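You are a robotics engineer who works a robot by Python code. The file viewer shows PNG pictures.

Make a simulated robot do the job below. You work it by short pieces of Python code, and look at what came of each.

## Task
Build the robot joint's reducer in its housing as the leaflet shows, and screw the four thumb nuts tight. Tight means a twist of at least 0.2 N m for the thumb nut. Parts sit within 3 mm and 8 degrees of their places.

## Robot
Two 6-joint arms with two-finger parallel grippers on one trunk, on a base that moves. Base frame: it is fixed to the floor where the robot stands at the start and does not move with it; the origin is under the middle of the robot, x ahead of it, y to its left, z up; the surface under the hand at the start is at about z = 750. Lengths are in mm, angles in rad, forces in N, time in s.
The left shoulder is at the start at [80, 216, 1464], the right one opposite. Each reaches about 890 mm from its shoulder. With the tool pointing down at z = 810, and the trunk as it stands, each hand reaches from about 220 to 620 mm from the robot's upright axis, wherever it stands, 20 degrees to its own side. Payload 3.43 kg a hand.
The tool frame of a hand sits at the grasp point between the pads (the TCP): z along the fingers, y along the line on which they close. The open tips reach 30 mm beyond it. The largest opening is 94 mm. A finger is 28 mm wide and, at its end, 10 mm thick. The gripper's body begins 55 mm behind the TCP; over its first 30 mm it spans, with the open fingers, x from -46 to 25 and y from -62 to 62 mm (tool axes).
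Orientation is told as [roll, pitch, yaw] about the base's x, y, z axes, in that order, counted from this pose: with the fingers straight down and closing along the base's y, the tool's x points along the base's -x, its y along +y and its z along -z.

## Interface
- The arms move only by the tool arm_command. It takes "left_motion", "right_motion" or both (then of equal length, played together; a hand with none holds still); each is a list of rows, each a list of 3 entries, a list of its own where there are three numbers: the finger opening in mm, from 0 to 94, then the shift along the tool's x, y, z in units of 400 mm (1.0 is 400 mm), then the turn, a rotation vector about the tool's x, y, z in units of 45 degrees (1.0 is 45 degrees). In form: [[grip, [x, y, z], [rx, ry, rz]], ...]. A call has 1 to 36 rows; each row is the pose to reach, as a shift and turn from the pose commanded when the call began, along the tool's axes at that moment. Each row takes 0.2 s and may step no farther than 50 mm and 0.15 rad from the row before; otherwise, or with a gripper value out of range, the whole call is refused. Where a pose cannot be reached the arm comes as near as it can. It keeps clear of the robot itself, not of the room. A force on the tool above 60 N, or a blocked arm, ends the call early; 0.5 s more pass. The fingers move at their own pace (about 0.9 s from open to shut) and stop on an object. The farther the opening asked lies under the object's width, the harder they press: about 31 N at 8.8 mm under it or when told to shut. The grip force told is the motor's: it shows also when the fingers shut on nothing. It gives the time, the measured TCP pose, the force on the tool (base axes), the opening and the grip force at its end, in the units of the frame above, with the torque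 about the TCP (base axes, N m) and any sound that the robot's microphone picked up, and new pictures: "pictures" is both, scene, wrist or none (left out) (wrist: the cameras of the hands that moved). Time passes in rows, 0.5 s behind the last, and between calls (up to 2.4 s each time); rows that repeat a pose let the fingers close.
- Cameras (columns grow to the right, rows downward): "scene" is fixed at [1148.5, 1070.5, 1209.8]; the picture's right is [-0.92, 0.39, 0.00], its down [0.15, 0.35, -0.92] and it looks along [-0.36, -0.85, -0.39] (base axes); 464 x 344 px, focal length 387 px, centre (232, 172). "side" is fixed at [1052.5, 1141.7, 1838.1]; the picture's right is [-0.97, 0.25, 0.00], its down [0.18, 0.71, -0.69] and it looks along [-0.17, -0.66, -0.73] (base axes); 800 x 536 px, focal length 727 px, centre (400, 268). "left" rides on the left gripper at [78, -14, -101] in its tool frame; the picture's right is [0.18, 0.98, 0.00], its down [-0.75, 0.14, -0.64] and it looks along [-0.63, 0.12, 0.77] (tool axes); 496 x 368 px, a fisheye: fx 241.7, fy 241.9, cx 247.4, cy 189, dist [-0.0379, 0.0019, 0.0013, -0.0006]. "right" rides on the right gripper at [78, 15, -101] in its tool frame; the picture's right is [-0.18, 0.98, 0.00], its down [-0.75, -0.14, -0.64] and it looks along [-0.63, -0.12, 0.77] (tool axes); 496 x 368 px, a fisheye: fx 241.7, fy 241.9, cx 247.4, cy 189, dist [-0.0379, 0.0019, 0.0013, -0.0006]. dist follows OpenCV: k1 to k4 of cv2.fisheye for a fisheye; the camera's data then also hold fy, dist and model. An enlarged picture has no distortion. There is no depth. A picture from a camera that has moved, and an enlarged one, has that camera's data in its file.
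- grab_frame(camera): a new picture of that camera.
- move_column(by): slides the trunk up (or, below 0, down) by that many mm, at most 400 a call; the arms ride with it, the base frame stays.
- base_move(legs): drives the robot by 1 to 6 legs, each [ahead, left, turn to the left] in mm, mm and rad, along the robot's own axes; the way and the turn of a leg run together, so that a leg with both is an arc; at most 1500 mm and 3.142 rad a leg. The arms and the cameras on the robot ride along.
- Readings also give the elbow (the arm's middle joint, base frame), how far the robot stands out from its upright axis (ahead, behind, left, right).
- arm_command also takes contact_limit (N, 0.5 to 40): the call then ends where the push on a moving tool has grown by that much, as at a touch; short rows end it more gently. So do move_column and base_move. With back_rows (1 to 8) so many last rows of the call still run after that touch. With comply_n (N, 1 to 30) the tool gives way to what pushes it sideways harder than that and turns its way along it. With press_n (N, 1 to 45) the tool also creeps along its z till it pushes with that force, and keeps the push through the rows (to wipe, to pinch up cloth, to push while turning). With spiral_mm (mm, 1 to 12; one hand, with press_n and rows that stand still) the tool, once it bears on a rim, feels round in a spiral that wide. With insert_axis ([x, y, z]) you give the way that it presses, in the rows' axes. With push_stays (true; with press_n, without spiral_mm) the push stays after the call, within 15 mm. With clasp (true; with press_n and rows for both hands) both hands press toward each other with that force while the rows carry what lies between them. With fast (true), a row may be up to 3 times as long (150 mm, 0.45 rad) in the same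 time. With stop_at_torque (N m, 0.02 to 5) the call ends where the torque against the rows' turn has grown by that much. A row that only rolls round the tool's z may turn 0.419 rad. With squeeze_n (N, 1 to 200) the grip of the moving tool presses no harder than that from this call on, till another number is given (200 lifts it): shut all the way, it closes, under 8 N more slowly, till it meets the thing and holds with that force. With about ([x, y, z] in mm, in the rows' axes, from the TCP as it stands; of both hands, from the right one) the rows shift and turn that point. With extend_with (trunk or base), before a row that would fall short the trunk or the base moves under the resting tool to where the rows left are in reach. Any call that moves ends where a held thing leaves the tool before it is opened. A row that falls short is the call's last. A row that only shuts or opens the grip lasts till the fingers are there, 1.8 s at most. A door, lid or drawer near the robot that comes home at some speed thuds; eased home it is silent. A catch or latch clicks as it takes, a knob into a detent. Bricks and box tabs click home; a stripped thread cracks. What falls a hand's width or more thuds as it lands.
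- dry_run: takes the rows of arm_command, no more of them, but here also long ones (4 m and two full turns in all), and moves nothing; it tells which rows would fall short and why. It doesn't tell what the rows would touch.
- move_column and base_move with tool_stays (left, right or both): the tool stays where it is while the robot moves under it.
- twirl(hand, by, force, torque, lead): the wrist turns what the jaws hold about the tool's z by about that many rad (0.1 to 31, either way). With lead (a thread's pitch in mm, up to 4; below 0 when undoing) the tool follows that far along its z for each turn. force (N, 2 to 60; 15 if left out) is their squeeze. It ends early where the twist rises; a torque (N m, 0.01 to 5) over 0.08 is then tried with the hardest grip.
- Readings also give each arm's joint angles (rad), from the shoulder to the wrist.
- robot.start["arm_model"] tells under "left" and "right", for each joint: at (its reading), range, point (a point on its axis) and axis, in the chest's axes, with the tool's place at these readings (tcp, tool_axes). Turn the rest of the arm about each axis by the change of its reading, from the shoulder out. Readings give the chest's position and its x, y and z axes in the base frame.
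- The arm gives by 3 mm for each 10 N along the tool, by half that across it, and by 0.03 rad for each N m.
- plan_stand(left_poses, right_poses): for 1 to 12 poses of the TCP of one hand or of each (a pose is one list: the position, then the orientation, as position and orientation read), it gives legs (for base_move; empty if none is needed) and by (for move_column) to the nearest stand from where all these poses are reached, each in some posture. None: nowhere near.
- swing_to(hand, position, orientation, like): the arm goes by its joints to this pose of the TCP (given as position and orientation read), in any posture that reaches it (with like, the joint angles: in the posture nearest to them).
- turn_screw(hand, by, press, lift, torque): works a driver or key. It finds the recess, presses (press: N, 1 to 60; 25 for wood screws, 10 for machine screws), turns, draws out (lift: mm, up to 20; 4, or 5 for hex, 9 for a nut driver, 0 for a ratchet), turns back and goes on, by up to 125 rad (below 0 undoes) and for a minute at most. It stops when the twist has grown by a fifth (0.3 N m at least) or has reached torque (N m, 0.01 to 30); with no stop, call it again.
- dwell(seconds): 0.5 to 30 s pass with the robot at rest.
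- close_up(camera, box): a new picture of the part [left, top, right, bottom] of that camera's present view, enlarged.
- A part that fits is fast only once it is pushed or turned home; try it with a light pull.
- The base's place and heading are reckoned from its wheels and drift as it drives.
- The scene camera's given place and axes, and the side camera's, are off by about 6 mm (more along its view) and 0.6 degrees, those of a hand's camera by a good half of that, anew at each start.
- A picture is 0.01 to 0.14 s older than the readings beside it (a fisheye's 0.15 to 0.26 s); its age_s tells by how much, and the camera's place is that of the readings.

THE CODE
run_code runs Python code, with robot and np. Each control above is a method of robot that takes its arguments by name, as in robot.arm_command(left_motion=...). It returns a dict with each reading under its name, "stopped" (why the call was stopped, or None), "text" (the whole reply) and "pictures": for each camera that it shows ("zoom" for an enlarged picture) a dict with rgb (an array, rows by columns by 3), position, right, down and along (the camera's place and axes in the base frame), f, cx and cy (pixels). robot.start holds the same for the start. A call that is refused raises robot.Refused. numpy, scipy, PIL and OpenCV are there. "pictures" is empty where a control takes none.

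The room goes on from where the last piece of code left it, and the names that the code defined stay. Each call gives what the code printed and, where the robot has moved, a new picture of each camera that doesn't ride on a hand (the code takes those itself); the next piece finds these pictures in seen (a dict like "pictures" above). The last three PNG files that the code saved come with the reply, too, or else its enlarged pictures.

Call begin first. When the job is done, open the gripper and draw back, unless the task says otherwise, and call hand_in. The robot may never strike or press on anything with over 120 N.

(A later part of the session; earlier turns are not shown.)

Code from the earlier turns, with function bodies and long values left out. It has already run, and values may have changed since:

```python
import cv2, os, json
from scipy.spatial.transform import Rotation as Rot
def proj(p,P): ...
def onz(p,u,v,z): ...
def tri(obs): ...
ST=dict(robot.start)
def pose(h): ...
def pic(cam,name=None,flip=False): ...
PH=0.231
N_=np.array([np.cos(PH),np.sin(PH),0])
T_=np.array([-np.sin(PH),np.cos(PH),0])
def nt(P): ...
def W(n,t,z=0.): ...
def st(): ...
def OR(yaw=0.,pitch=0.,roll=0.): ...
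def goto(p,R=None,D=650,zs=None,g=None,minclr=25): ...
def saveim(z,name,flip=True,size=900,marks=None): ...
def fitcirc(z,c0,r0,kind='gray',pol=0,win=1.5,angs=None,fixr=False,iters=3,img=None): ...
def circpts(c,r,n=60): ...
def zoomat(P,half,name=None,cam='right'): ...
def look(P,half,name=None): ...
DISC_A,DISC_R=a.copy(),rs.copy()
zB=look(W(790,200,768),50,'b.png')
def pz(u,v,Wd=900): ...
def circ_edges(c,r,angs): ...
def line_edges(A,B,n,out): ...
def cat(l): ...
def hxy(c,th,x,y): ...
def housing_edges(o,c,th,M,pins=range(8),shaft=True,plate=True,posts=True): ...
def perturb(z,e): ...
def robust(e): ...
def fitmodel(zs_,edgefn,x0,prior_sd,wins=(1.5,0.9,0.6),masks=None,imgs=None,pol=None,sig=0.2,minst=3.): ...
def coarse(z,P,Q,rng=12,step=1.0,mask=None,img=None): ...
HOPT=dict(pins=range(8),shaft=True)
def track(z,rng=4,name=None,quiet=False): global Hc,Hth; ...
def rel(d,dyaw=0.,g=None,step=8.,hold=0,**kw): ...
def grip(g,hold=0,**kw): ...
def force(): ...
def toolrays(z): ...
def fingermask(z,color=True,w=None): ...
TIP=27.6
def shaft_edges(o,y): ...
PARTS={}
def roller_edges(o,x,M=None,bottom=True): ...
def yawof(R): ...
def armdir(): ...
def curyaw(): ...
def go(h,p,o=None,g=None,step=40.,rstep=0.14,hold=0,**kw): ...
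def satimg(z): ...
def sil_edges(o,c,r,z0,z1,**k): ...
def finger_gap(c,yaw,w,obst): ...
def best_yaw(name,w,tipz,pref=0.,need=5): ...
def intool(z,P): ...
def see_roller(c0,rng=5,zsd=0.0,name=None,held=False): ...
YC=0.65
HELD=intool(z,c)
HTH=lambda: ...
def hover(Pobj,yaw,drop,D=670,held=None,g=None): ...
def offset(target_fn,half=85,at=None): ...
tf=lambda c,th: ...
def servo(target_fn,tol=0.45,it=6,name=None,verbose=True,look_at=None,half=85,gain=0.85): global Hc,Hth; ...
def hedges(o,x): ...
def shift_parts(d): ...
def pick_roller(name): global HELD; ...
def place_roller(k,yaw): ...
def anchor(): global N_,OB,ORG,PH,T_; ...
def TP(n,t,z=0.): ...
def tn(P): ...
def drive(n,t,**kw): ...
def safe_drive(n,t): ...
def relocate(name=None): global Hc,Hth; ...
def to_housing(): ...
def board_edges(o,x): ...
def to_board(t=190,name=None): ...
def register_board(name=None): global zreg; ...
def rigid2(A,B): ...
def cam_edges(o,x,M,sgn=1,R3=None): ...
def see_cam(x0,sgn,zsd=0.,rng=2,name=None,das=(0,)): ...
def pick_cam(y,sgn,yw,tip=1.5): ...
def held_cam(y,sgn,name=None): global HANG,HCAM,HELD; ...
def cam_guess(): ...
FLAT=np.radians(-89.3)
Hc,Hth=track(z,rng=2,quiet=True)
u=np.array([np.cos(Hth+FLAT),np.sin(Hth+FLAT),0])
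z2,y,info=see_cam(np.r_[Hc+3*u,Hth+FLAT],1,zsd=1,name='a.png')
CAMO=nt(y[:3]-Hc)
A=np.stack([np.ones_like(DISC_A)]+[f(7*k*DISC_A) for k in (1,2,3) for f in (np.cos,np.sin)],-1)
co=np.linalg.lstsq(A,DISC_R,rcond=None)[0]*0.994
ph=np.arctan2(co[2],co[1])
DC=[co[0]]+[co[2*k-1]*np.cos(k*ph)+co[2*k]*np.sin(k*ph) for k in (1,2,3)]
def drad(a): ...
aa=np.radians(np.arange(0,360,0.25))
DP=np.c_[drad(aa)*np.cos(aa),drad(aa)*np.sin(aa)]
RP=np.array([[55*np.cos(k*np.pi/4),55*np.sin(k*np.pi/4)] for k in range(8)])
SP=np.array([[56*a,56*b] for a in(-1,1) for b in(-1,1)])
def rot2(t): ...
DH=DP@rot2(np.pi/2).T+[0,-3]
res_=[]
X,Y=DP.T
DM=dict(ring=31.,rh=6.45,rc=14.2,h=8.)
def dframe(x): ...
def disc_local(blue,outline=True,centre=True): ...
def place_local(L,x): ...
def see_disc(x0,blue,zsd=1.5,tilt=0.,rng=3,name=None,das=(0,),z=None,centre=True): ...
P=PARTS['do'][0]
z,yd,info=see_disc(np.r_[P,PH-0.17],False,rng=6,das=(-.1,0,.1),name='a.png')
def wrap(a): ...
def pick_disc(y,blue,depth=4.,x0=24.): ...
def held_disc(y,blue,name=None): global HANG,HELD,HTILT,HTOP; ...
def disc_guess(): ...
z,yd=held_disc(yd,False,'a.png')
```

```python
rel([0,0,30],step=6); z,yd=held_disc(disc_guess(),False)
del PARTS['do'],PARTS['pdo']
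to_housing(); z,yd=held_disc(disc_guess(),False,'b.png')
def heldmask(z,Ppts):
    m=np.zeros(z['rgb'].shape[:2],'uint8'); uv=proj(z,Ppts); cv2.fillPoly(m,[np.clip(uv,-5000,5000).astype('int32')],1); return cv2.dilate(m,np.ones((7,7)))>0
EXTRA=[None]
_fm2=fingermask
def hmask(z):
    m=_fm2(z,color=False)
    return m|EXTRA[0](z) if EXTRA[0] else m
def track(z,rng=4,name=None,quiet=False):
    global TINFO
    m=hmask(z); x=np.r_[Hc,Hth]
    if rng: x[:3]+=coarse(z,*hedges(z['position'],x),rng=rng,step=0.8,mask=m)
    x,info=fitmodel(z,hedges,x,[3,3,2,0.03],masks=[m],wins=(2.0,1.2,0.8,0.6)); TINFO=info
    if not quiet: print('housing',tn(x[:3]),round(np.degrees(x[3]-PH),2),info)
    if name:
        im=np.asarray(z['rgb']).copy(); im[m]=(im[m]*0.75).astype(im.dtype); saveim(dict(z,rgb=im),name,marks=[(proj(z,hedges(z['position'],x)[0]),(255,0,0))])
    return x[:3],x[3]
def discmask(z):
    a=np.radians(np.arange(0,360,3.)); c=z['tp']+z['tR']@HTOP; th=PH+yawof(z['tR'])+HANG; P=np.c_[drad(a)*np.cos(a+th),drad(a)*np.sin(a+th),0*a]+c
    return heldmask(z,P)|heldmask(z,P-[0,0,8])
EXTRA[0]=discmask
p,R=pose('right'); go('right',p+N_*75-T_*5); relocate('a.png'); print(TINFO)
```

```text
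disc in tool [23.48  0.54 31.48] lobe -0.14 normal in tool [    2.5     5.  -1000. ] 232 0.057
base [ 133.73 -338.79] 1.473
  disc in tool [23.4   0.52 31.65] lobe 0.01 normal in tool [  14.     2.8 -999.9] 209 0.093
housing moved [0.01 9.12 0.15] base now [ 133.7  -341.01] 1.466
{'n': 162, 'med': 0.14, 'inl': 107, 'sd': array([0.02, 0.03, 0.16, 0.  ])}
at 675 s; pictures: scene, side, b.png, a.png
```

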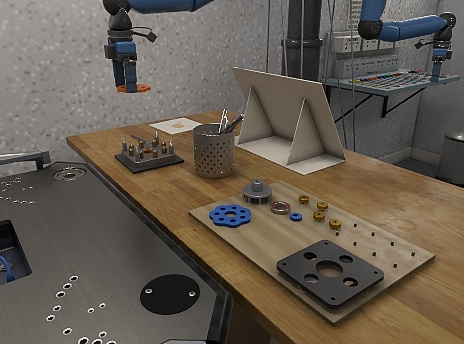

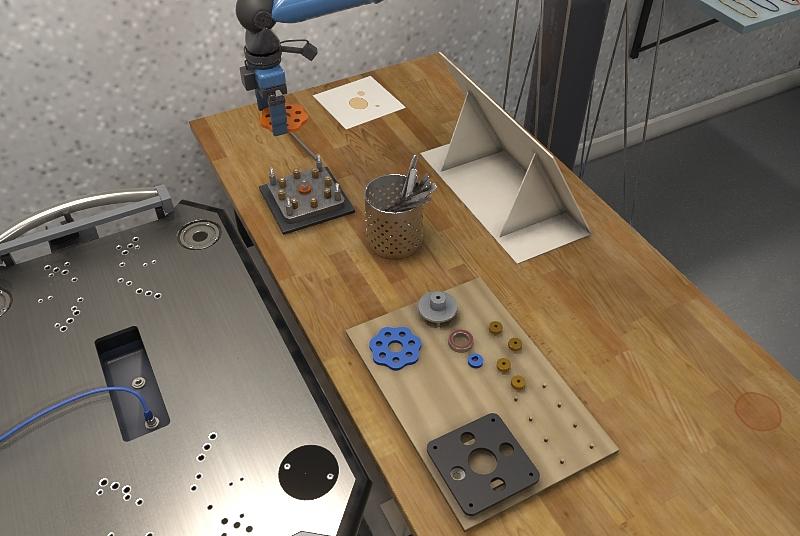

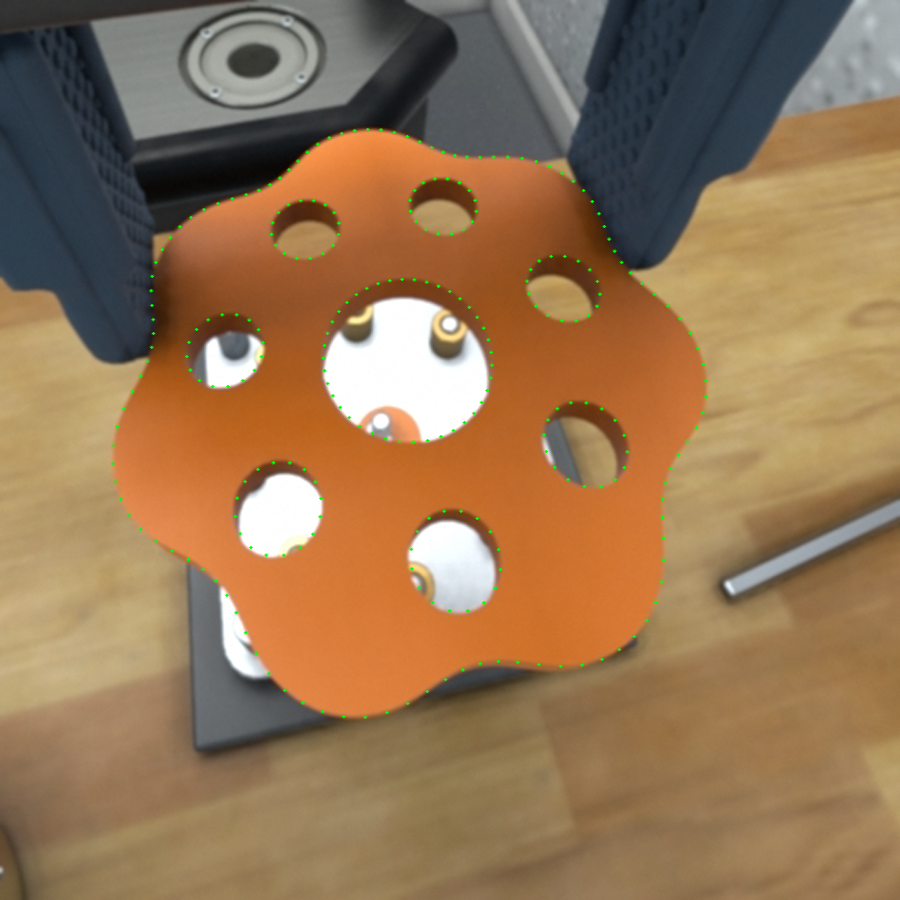

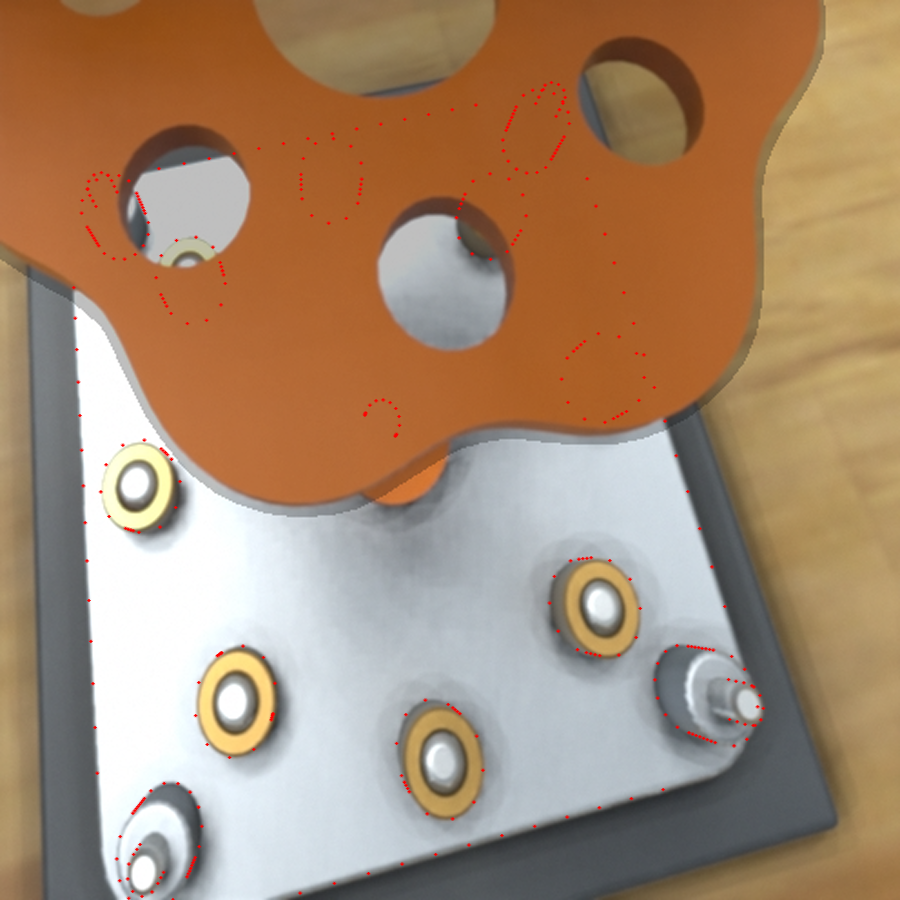

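```python
DOFF=np.array([0.15,-3.1])
def hpt(c,th,xy,z): return hxy(c,th,*xy)+[0,0,z]
hover(hpt(Hc,Hth,DOFF,52),np.pi/2-HANG,38); st()
z,yd=held_disc(disc_guess(),False)
z,d=servo(lambda c,th:hpt(c,th,DOFF,44),half=90,tol=1.0,name='b.png'); print(TINFO)
rel([0,0,-19],step=2,contact_limit=4)
z,yd=held_disc(disc_guess(),False)
z,d=servo(lambda c,th:hpt(c,th,DOFF,24.5),half=90,tol=0.5,name='a.png'); print(TINFO)
print('angle error',np.degrees(wrap(PH+yawof(z['tR'])+HANG-Hth-np.pi/2))); st()
```

```text
tcp nt [ 911.32 -293.54  865.6 ] o [0.0, 0.004, 1.568] F [-0.2 -0.3 -0.8] w 83.7 g 30.6 | sh [ 357. -292. 1406.] el [ 600. -293. 1132.] D 648 q [ 1.46  0.62  0.87 -0.   -1.49 -1.57] clr 67
  disc in tool [23.47  0.55 31.49] lobe -0.18 normal in tool [    3.1     6.3 -1000. ] 214 0.066
  servo [[1.39, 0.81, -7.54], [0.41, -0.21, -0.2]]
{'n': 138, 'med': 0.138, 'inl': 96, 'sd': array([0.03, 0.02, 0.09, 0.  ])}
  disc in tool [23.5   0.55 31.5 ] lobe -0.19 normal in tool [   -2.2     7.9 -1000. ] 223 0.067
  servo [[0.58, -0.78, -1.09], [-0.15, 0.75, 0.09], [0.01, -0.64, -0.52], [-0.12, 0.57, 1.09], [-0.49, 0.51, 0.32], [0.3, -0.13, -0.94]]
{'n': 164, 'med': 0.169, 'inl': 109, 'sd': array([0.03, 0.02, 0.07, 0.  ])}
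angle error -0.27738816852124243
tcp nt [ 912.9  -290.69  837.8 ] o [0.0, 0.004, 1.57] F [ 0.4  0.1 -0.8] w 83.7 g 31.0 | sh [ 357. -292. 1406.] el [ 608. -291. 1142.] D 664 q [ 1.46  0.66  0.72 -0.   -1.37 -1.57] clr 80
at 691 s; pictures: scene, side, b.png, a.png
```

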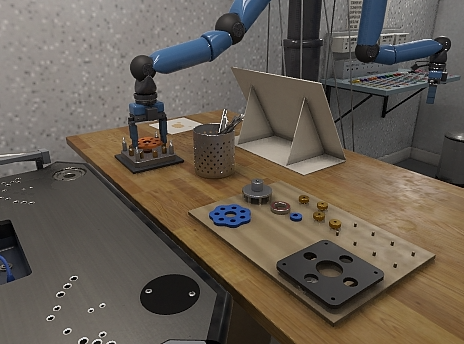

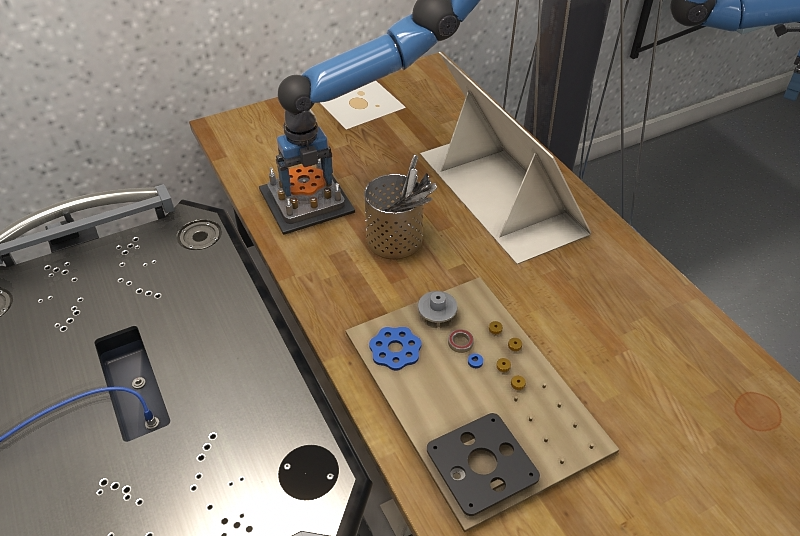

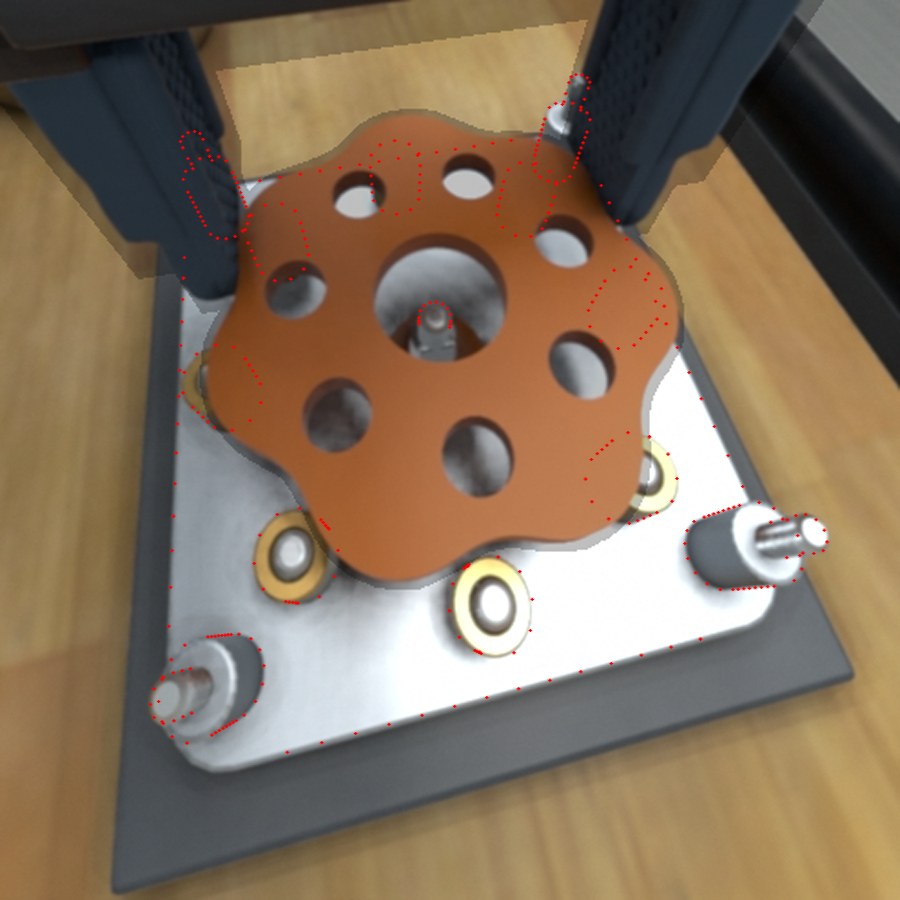

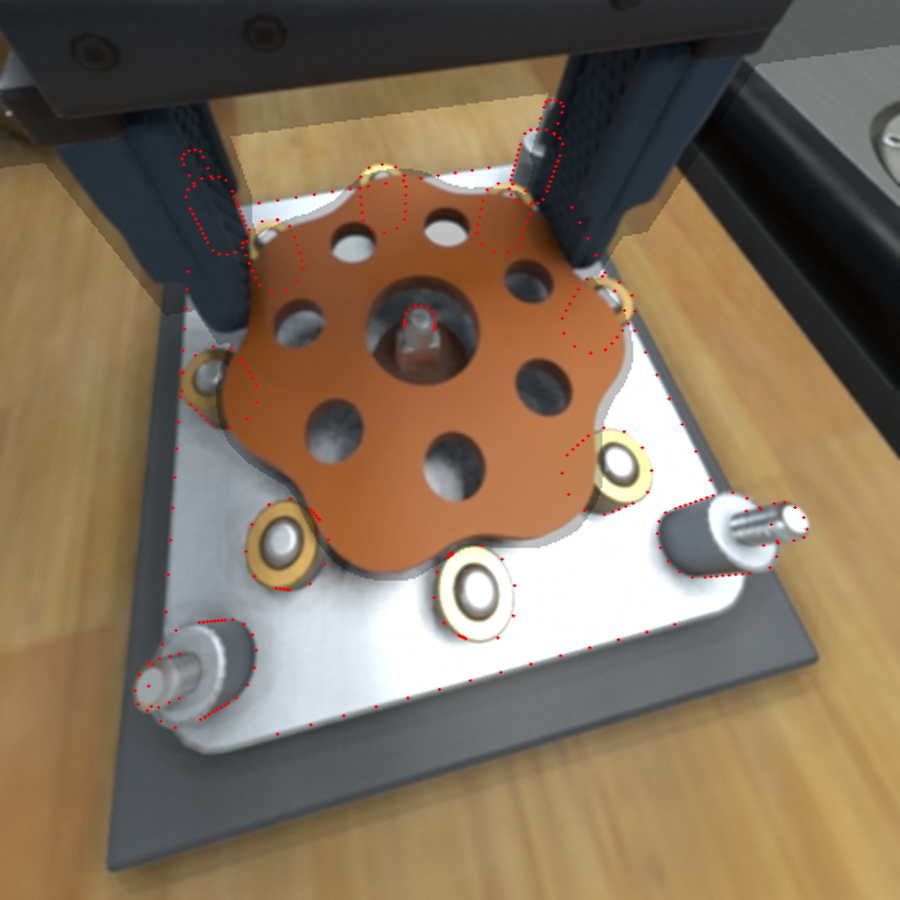

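```python
rel([0,0,-3.4],step=1.0,contact_limit=3)
tf=lambda c,th:hpt(c,th,DOFF,0)
z,d=servo(lambda c,th:hpt(c,th,DOFF,21.8),half=90,tol=0.4,it=4,gain=0.7)
r_=rel([0,0,-8],step=0.4,contact_limit=3); F=force(); print(offset(tf,90),F,ST['right_wrist_torque'])
z,yd=held_disc(disc_guess(),False,'a.png'); print(offset(tf,90))
```

```text
servo [[0.37, -0.26, -0.27], [0.36, -0.32, -0.11], [0.37, -0.28, -0.19], [-0.69, 0.2, 0.31]]
  ! stopped in row 16 (right hand): the force on the tool changed by as much as was asked; the commanded pose now lies on the row's line, as far along as the tool got
[  0.01   0.27 -16.69] [ 0.3 -0.2  0.6] [0.02, 0.06, 0.02]
  disc in tool [23.51  0.55 31.5 ] lobe -0.19 normal in tool [   -2.      6.8 -1000. ] 216 0.061
[  0.     0.25 -16.57]
at 700 s; pictures: scene, side, a.png
```

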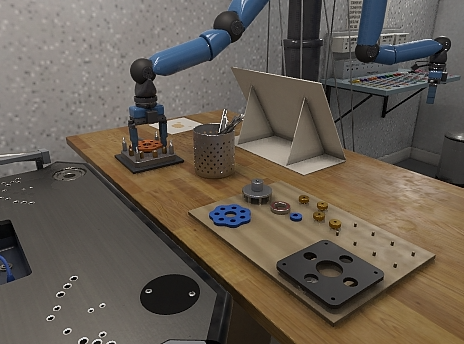

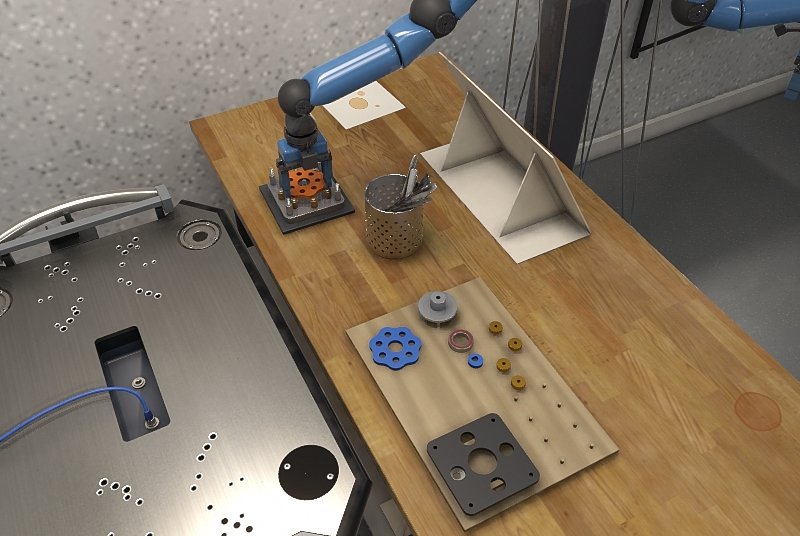

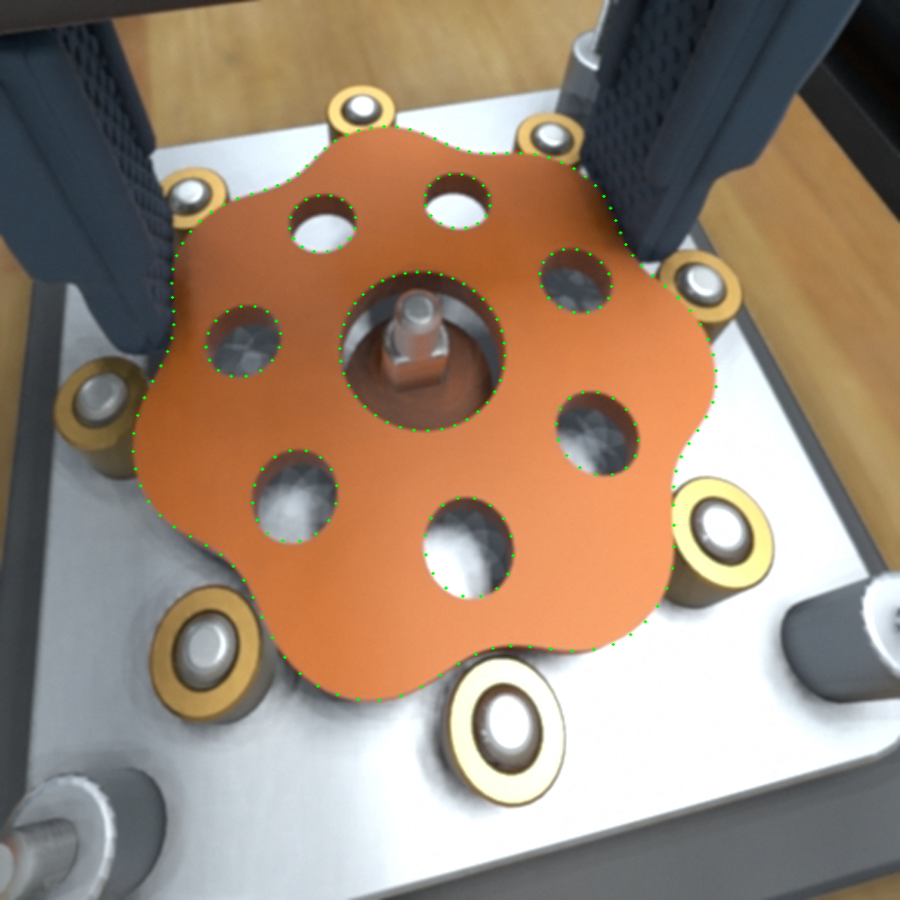

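```python
rel([0,0,0.4]); res=grip(91,hold=2); rel([0,0,14],step=4); EXTRA[0]=None
def check_disc(blue,zguess,name=None,centre=True):
    global Hc,Hth
    z=look(Hc,85); s=-1 if not blue else 1; x0=np.r_[hpt(Hc,Hth,[0,3*s],zguess),Hth-s*np.pi/2]
    EXTRA[0]=lambda z:heldmask(z,circpts(x0[:3],50))
    Hc,Hth=track(z,rng=2,quiet=True); EXTRA[0]=None; x0=np.r_[hpt(Hc,Hth,[0,3*s],zguess),Hth-s*np.pi/2]; z=look(x0[:3],58); best=None
    for dz in (0,4,8):
        _,y,info=see_disc(x0+[0,0,dz,0],blue,zsd=5,tilt=.15,z=z,centre=centre,rng=2)
        if best is None or info['inl']>best[1]['inl']: best=(y,info)
    y,info=best; print('disc top',nt(y[:3]-Hc),'lobe',round(np.degrees(wrap(y[3]-Hth)),2),'tilt',(y[4:]*1000).round(1),info['inl'],info['n'])
    if name: saveim(z,name,marks=[(proj(z,place_local(disc_local(blue),y)[0]),(0,255,0))])
    return y
y=check_disc(False,8,'a.png')
zoomat(Hc+W(-20,-40,15),75,'b.png',cam='scene');
```

```text
disc top [ 0.43 -3.01  7.49] lobe 91.89 tilt [2.1 1.9] 219 248
at 703 s; pictures: scene, side, a.png, b.png
```

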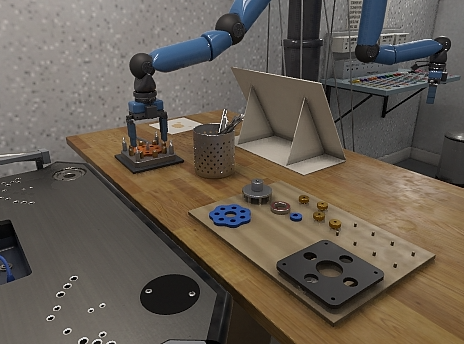

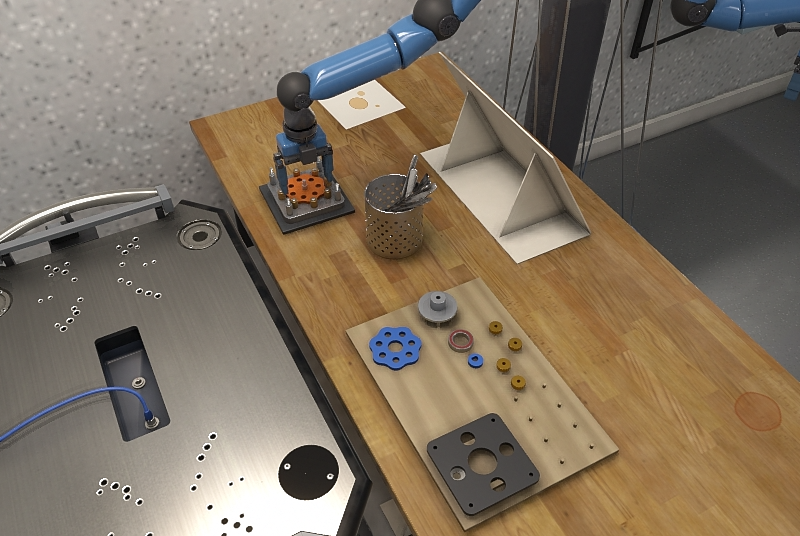

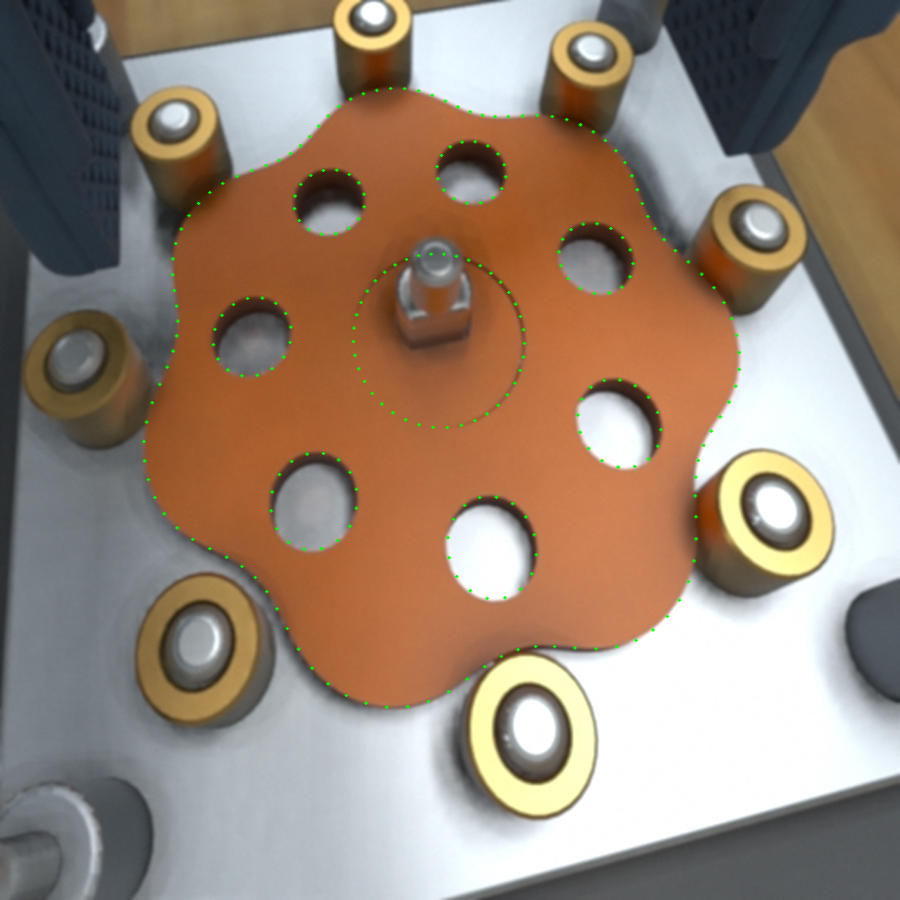

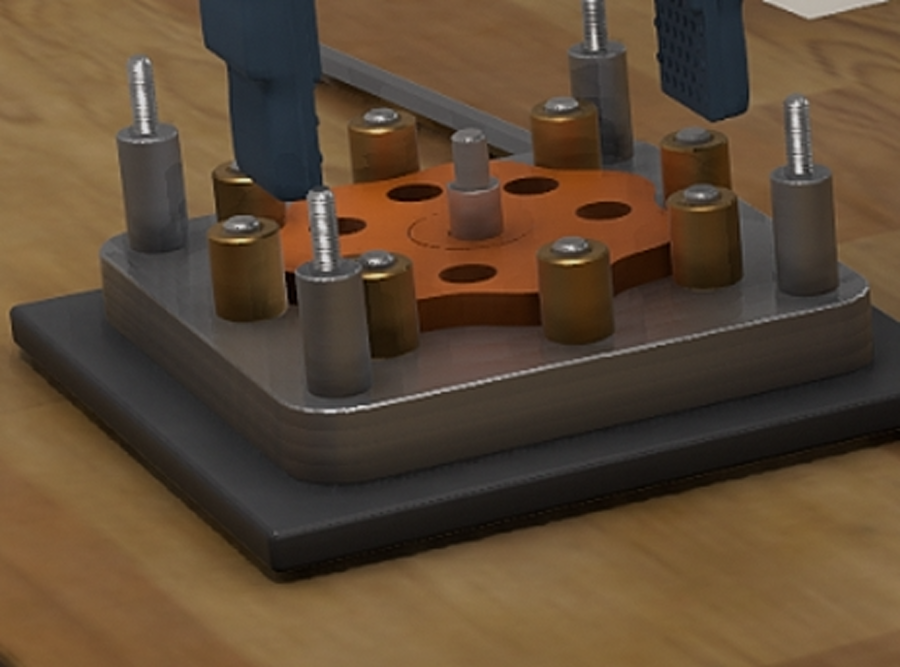

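```python
HOPT['rb']=False
rel([0,0,20]); to_board(t=300)
CV0=PARTS['pc5'][0]+N_*63; CV0[2]=780; print(tn(CV0))
goto(CV0+[0,0,130]+N_*10,OR(0),D=650,g=94); st()
zk1=look(CV0,90,'a.png')
goto(CV0+[0,0,130],OR(1.6),D=650)
zk2=look(CV0,90,'b.png')
goto(CV0+[0,0,130],OR(2.9),D=650)
zk3=look(CV0,90,'c.png')
```

```text
base [116.67 324.08] 1.436
board shift [-2.68 -0.98] -0.0033 221 0.253
[879.46 454.46 780.  ]
tcp nt [892.95 440.36 909.2 ] o [-0.002, -0.004, -0.005] F [ 0.1  0.  -0.4] w 93.6 g 0.2 | sh [ 349.  362. 1464.] el [ 584.  395. 1189.] D 651 q [ 1.29  0.61  0.85 -0.   -1.45  0.15] clr 317
at 725 s; pictures: scene, side, a.png, b.png, c.png
```

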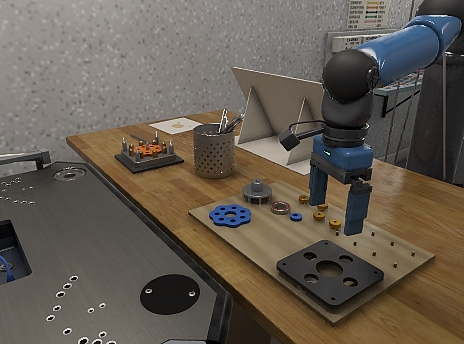

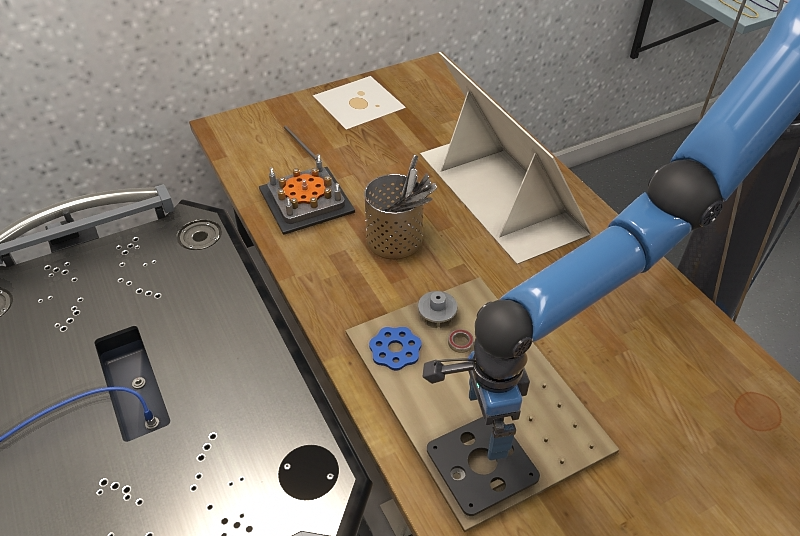

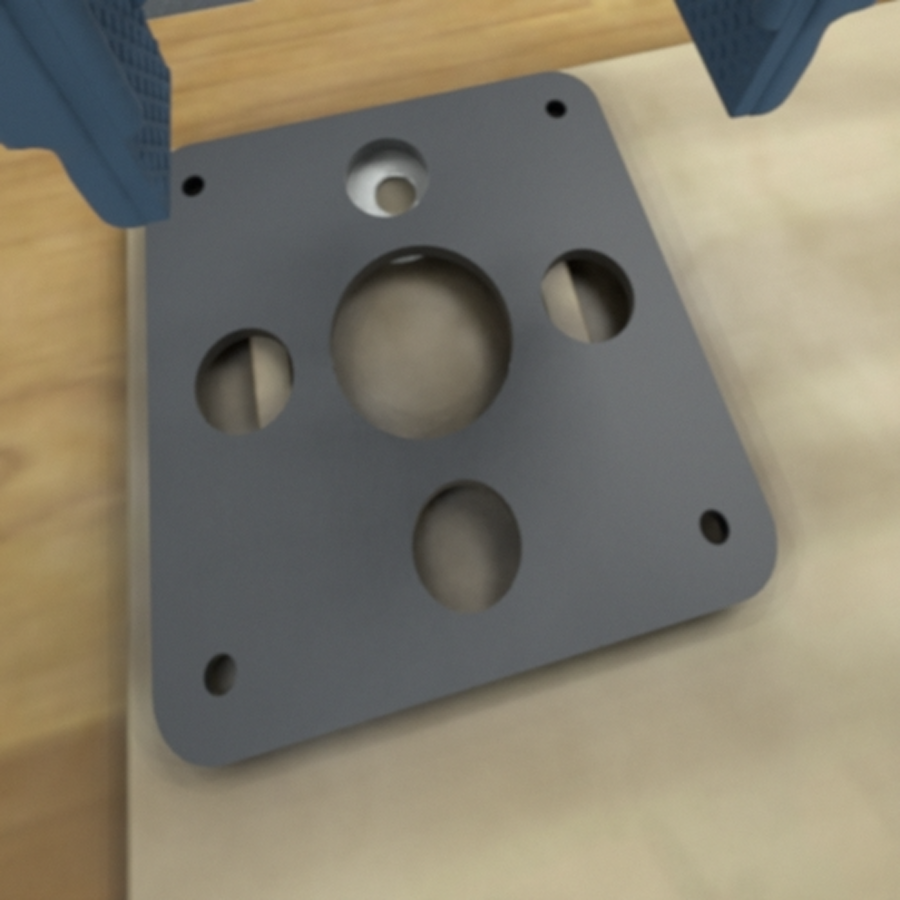

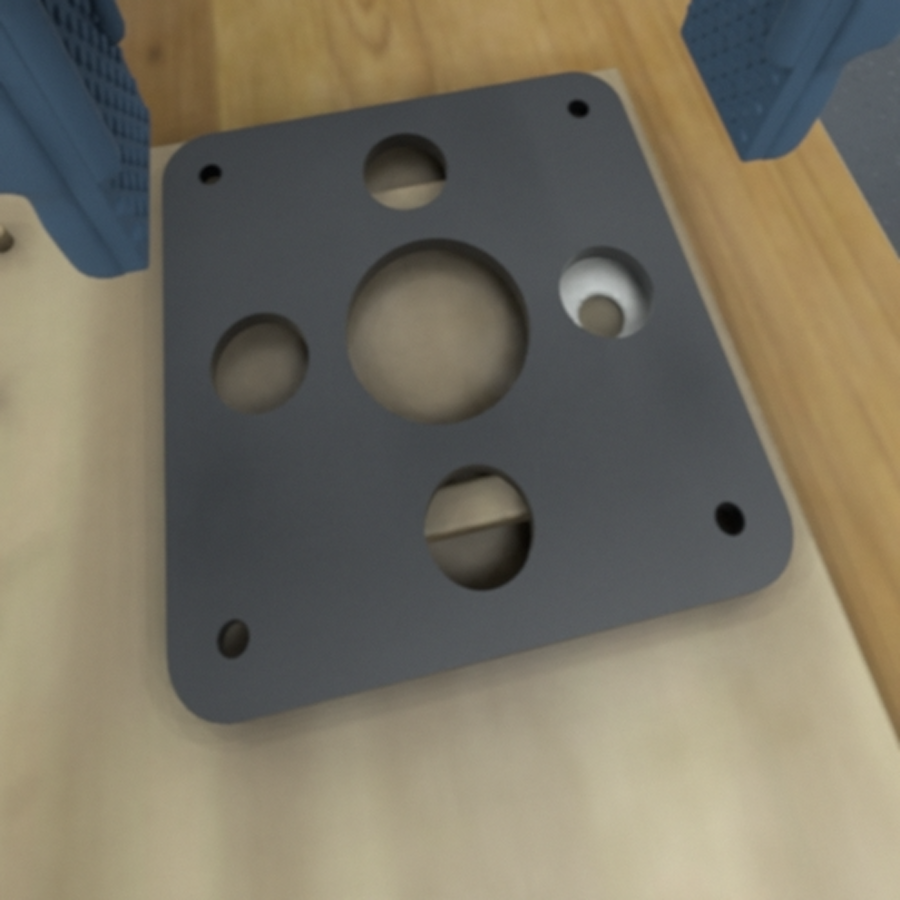

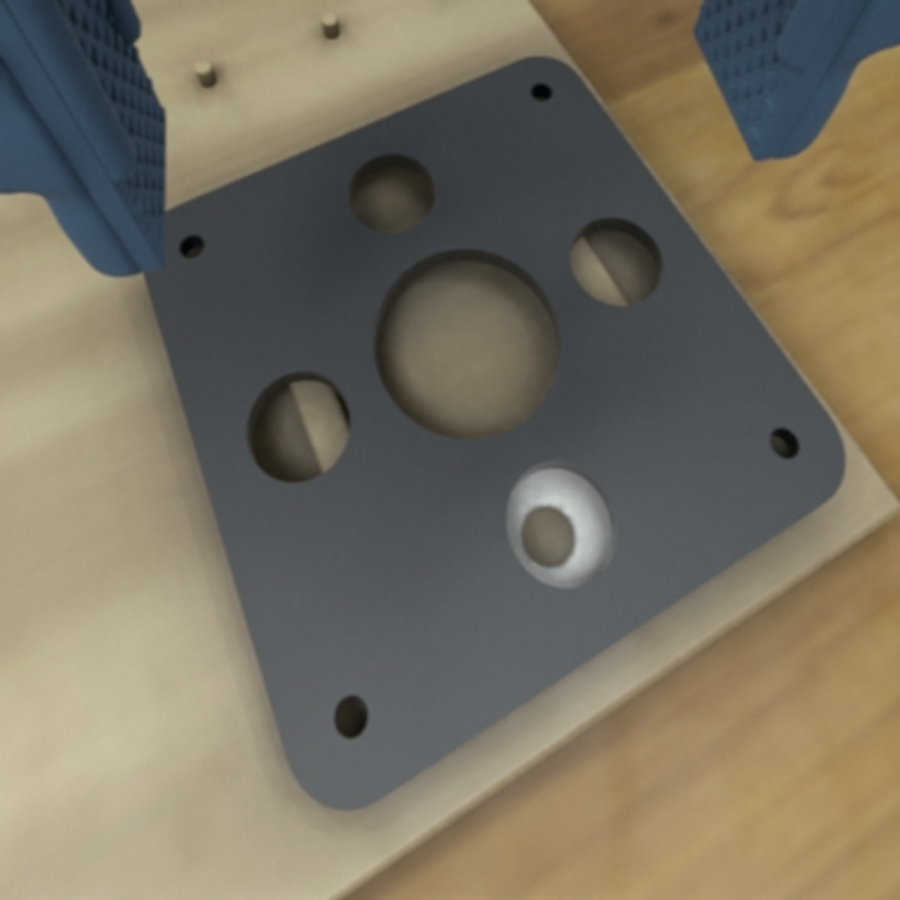

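```python
KM=dict(a=70.,rc=24.,rw=12.5,dw=45.,rs=3.5,cr=14.)
def cover_local(M,centre=True):
    l=[circ_edges([0,0,0.],M['rc'],np.linspace(0,2*np.pi,48,endpoint=False))] if centre else []
    for k in range(4):
        t=k*np.pi/2; u=np.array([np.cos(t),np.sin(t),0]); v=np.array([-u[1],u[0],0])
        l.append(circ_edges(u*M['dw'],M['rw'],np.linspace(0,2*np.pi,24,endpoint=False)))
        l.append(circ_edges((u+v)*56,M['rs'],np.linspace(0,2*np.pi,12,endpoint=False)))
        l.append(line_edges(u*M['a']-v*54,u*M['a']+v*54,20,u))
    return cat(l)
Q=np.array([onz(zk1,*pz(*a),778) for a in [(556,108),(714,526),(220,674),(193,186)]]); c=Q.mean(0); print(tn(c),np.linalg.norm(Q-c,axis=1),np.degrees(np.arctan2(*(Q-c)[:,1::-1].T)-PH))
ang=np.mean((np.arctan2(*(Q-c)[:,1::-1].T)-PH)%(np.pi/2))-np.pi/4+PH
kk=['a','rc','rw','dw','rs']
for z in (zk1,zk2,zk3):
    m=fingermask(z,color=False); x0=np.r_[c,ang,0,0]; x0[:3]+=coarse(z,*place_local(cover_local(KM),x0),rng=4,step=.5,mask=m)
    y,info=fitmodel(z,lambda o,y:place_local(cover_local(dict(KM,**dict(zip(kk,y[6:])))),y[:6]),np.r_[x0,[KM[k] for k in kk]],[3,3,4,.1,0,0,2,2,2,2,1],masks=[m],wins=(2.5,1.5,1,.7),minst=1.5,sig=.15)
    print(tn(y[:3]),np.degrees(y[3]-PH),y[6:],info['inl'],info['n'],info['med'])
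KM.update(dict(zip(kk,y[6:]))); yk=y[:6]
saveim(z,'a.png',marks=[(proj(z,place_local(cover_local(KM),yk)[0]),(0,255,0))])
Pw,e=tri([(zk1,*pz(395,194)),(zk2,*pz(601,315)),(zk3,*pz(548,536))]); print('washer',tn(Pw),nt(Pw-yk[:3]),e)
print('bearing',[ (round(f['r'],2),f['inl']) for f in [fitcirc(zB,onz(zB,*pz(253,372),zz_),r_,'gray',0) for zz_ in (774.,) for r_ in (15.5,23)]])
```

```text
[881.24 458.82 778.  ] [80.43 80.16 80.31 80.18] [ -42.97 -132.93  137.05   47.16]
[880.3  459.08 781.07] 2.0786352258428686 [69.98 23.88 12.39 45.93  3.22] 243 262 0.046
[880.04 458.01 780.93] 2.0846839891851103 [70.02 23.9  12.39 45.97  3.18] 235 264 0.065
[880.68 458.32 780.72] 2.137091549077948 [69.95 23.92 12.39 45.99  3.23] 241 261 0.045
washer [926.54 458.35 766.44] [ 45.87   0.03 -14.28] [0.32135495127701613, 0.26639153440711616, 0.18954889149132345]
bearing [(np.float64(15.87), 0.9222222222222223), (np.float64(22.25), 0.5)]
at 725 s; pictures: a.png
```

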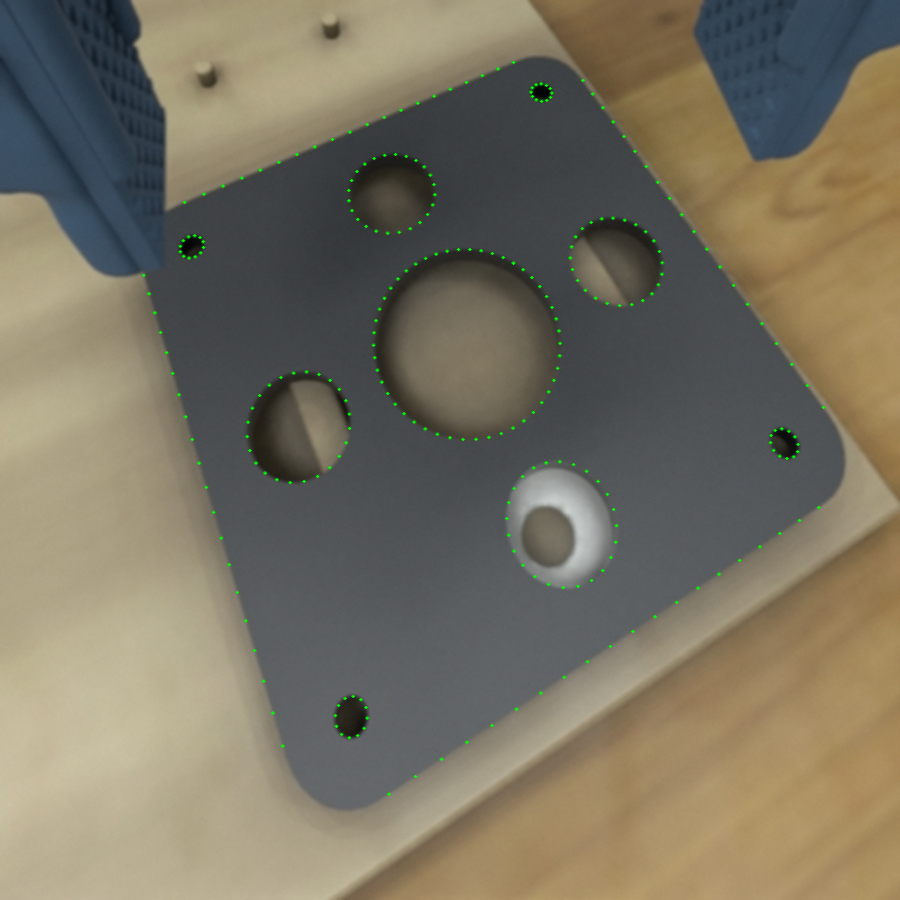

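```python
KM=dict(a=69.97,rc=23.9,rw=12.4,dw=46.,rs=3.22)
def see_cover(x0,zsd=2.,tilt=0.,rng=3,name=None,half=95,centre=True,z=None):
    x0=np.r_[np.array(x0,float)[:4],0,0]; z=look(x0[:3],half) if z is None else z; m=fingermask(z,color=False); L=cover_local(KM,centre); ef=lambda o,y:place_local(L,y)
    if rng: x0[:3]+=coarse(z,*ef(None,x0),rng=rng,step=.6,mask=m)
    y,info=fitmodel(z,ef,x0,[3,3,zsd,.1,tilt,tilt],wins=(2.5,1.5,1.,.7),minst=1.5,sig=.15,masks=[m])
    if name: saveim(z,name,marks=[(proj(z,ef(None,y)[0]),(0,255,0))])
    return z,y,info
def pick_cover(y,depth,side=1,sq=35):
    yw=wrap(y[3]-PH); R=OR(yw); goto(y[:3]-R@[0,YC+side*44.75,TIP+25],R,D=640,g=62)
    for h in (5,-depth,-depth):
        z,y,info=see_cover(y); dy=wrap(y[3]-PH-yawof(z['tR'])); R=Rot.from_rotvec([0,0,dy]).as_matrix()@z['tR']
        d=y[:3]-R@[0,YC+side*44.75,TIP+h]-z['tp']; print('  d',nt(d),round(np.degrees(dy),2),info['inl'])
        if h<0 and np.linalg.norm(d)<0.6 and abs(dy)<0.01: break
        r_=rel(d,dyaw=dy,step=2.5,contact_limit=4); assert not r_['stopped']
    F0=force(); grip(0,squeeze_n=sq); print('  width',ST['right_width'],ST['right_grasp_force'],force()-F0)
    rel([0,0,4],step=1.); print('  load',force()-F0,ST['right_wrist_torque'])
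    return y+[0,0,4,0,0,0]
def held_cover(y,name=None,centre=True):
    global HELD,HANG,HTOP,HTILT
    z,y,info=see_cover(y,tilt=.1,zsd=4,name=name,centre=centre); c,Rm=dframe(y)
    HTOP=intool(z,c); HELD=intool(z,c-KH*Rm[:,2]); HANG=wrap(y[3]-PH-yawof(z['tR'])); HTILT=z['tR'].T@Rm[:,2]
    print('  cover top in tool',HTOP,'angle',round(np.degrees(HANG),2),'normal in tool',(HTILT*1000).round(1),info['inl'],info['med'])
    return z,y
KH=8.
WASH=Pw.copy(); PARTS['pw']=[Pw.copy(),20,3]
goto(yk[:3]+[0,0,130],OR(0),D=650)
yk=pick_cover(yk,6.); z,yk=held_cover(yk,'a.png'); zoomat(yk[:3]+W(-20,-40,0),110,'b.png',cam='scene');
```

```text
d [ -1.35   2.18 -20.44] -0.37 168
  d [ -0.28   0.15 -10.65] -0.02 150
  d [-0.7  -0.41 -0.11] -0.05 140
  width 49.5 30.8 [-0.5  0.6 -0.1]
  load [-0.4 -0.2 -2.9] [-0.04, 0.0, 0.01]
  cover top in tool [ 0.33 45.31 21.12] angle 0.62 normal in tool [   -4.5     1.2 -1000. ] 138 0.078
at 743 s; pictures: scene, side, a.png, b.png
```

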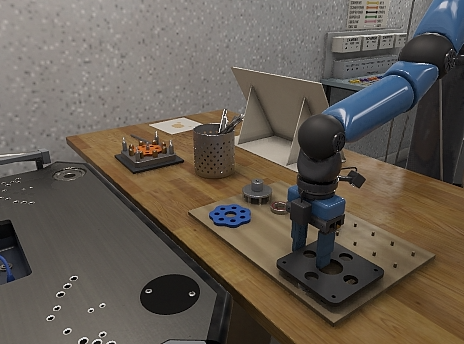

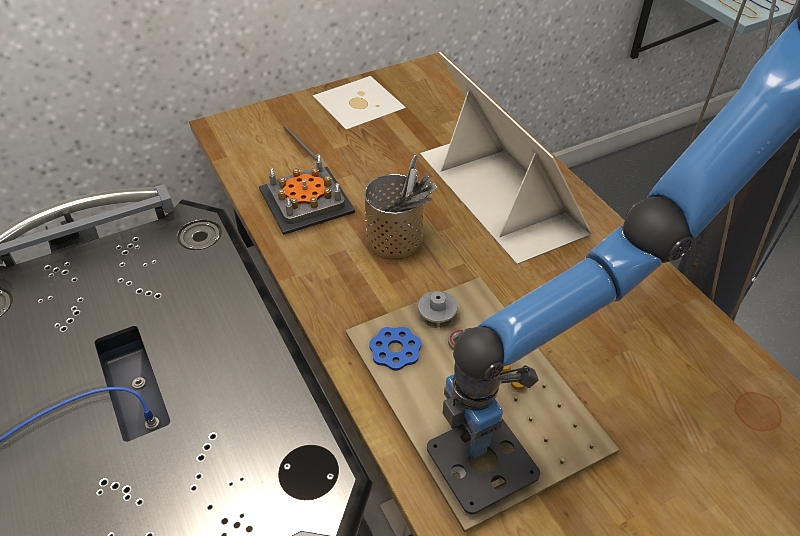

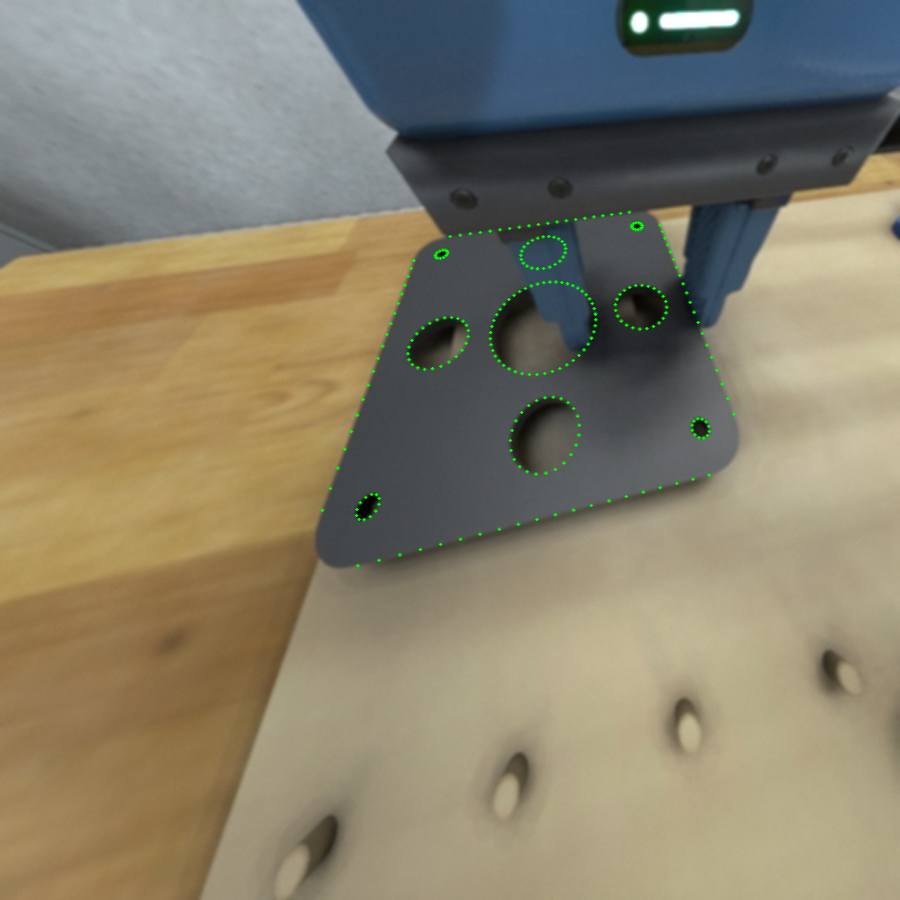

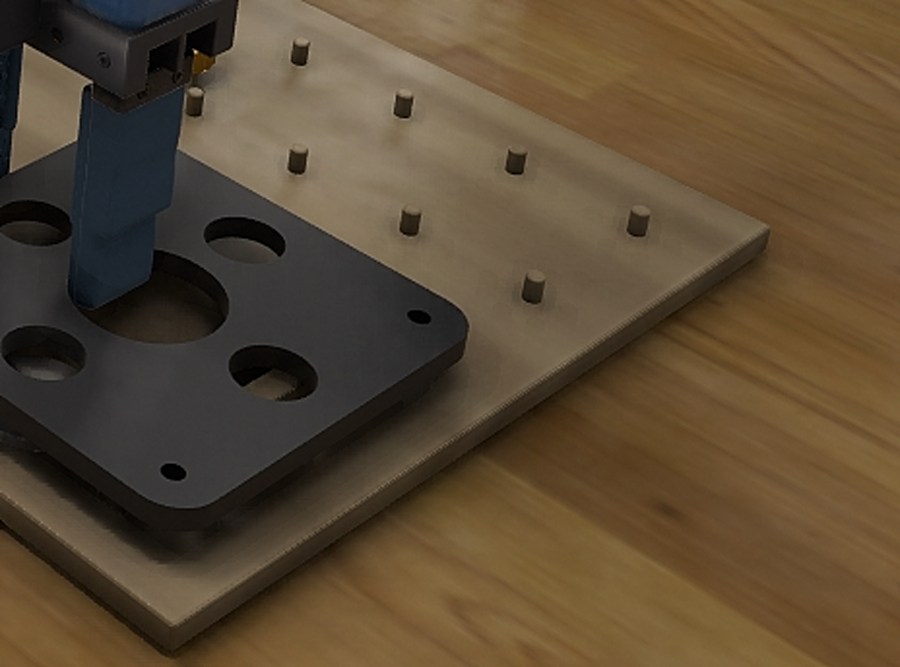

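```python
rel([0,0,25],step=5)
R=OR(0); tgt=TP(820,640,806)-R@HTOP; goto(tgt,R,D=640); st()
p,R=pose('right'); z,yk=held_cover(np.r_[p+R@HTOP,PH+yawof(R)+HANG],'a.png')
rel([0,0,-32],step=4,contact_limit=4)
rel([0,0,-18],step=0.6,contact_limit=3.5); F=force(); st()
p,R=pose('right'); z,yk=held_cover(np.r_[p+R@HTOP,PH+yawof(R)+HANG]); print(tn(yk[:3]),F)
```

```text
tcp nt [824.4  585.79 829.  ] o [0.001, 0.007, -0.008] F [ 0.1  0.5 -2.3] w 49.5 g 30.3 | sh [ 349.  361. 1395.] el [ 541.  452. 1098.] D 639 q [ 1.    0.53  0.95  0.   -1.48  0.44] clr 293
  cover top in tool [ 0.3  45.39 21.1 ] angle 0.55 normal in tool [   -3.7     1.4 -1000. ] 141 0.07
  ! stopped in row 29 (right hand): the force on the tool changed by as much as was asked; the commanded pose now lies on the row's line, as far along as the tool got
tcp nt [823.33 585.09 780.9 ] o [0.003, 0.0, -0.005] F [ 0.2 -0.3 -0.9] w 49.5 g 30.6 | sh [ 349.  362. 1396.] el [ 555.  459. 1114.] D 665 q [ 1.    0.58  0.69  0.   -1.28  0.44] clr 309
  cover top in tool [ 0.22 45.35 21.23] angle 0.6 normal in tool [   -7.6    -0.5 -1000. ] 139 0.098
[820.49 640.51 759.42] [ 0.2 -0.3 -0.9]
at 756 s; pictures: scene, side, a.png
```

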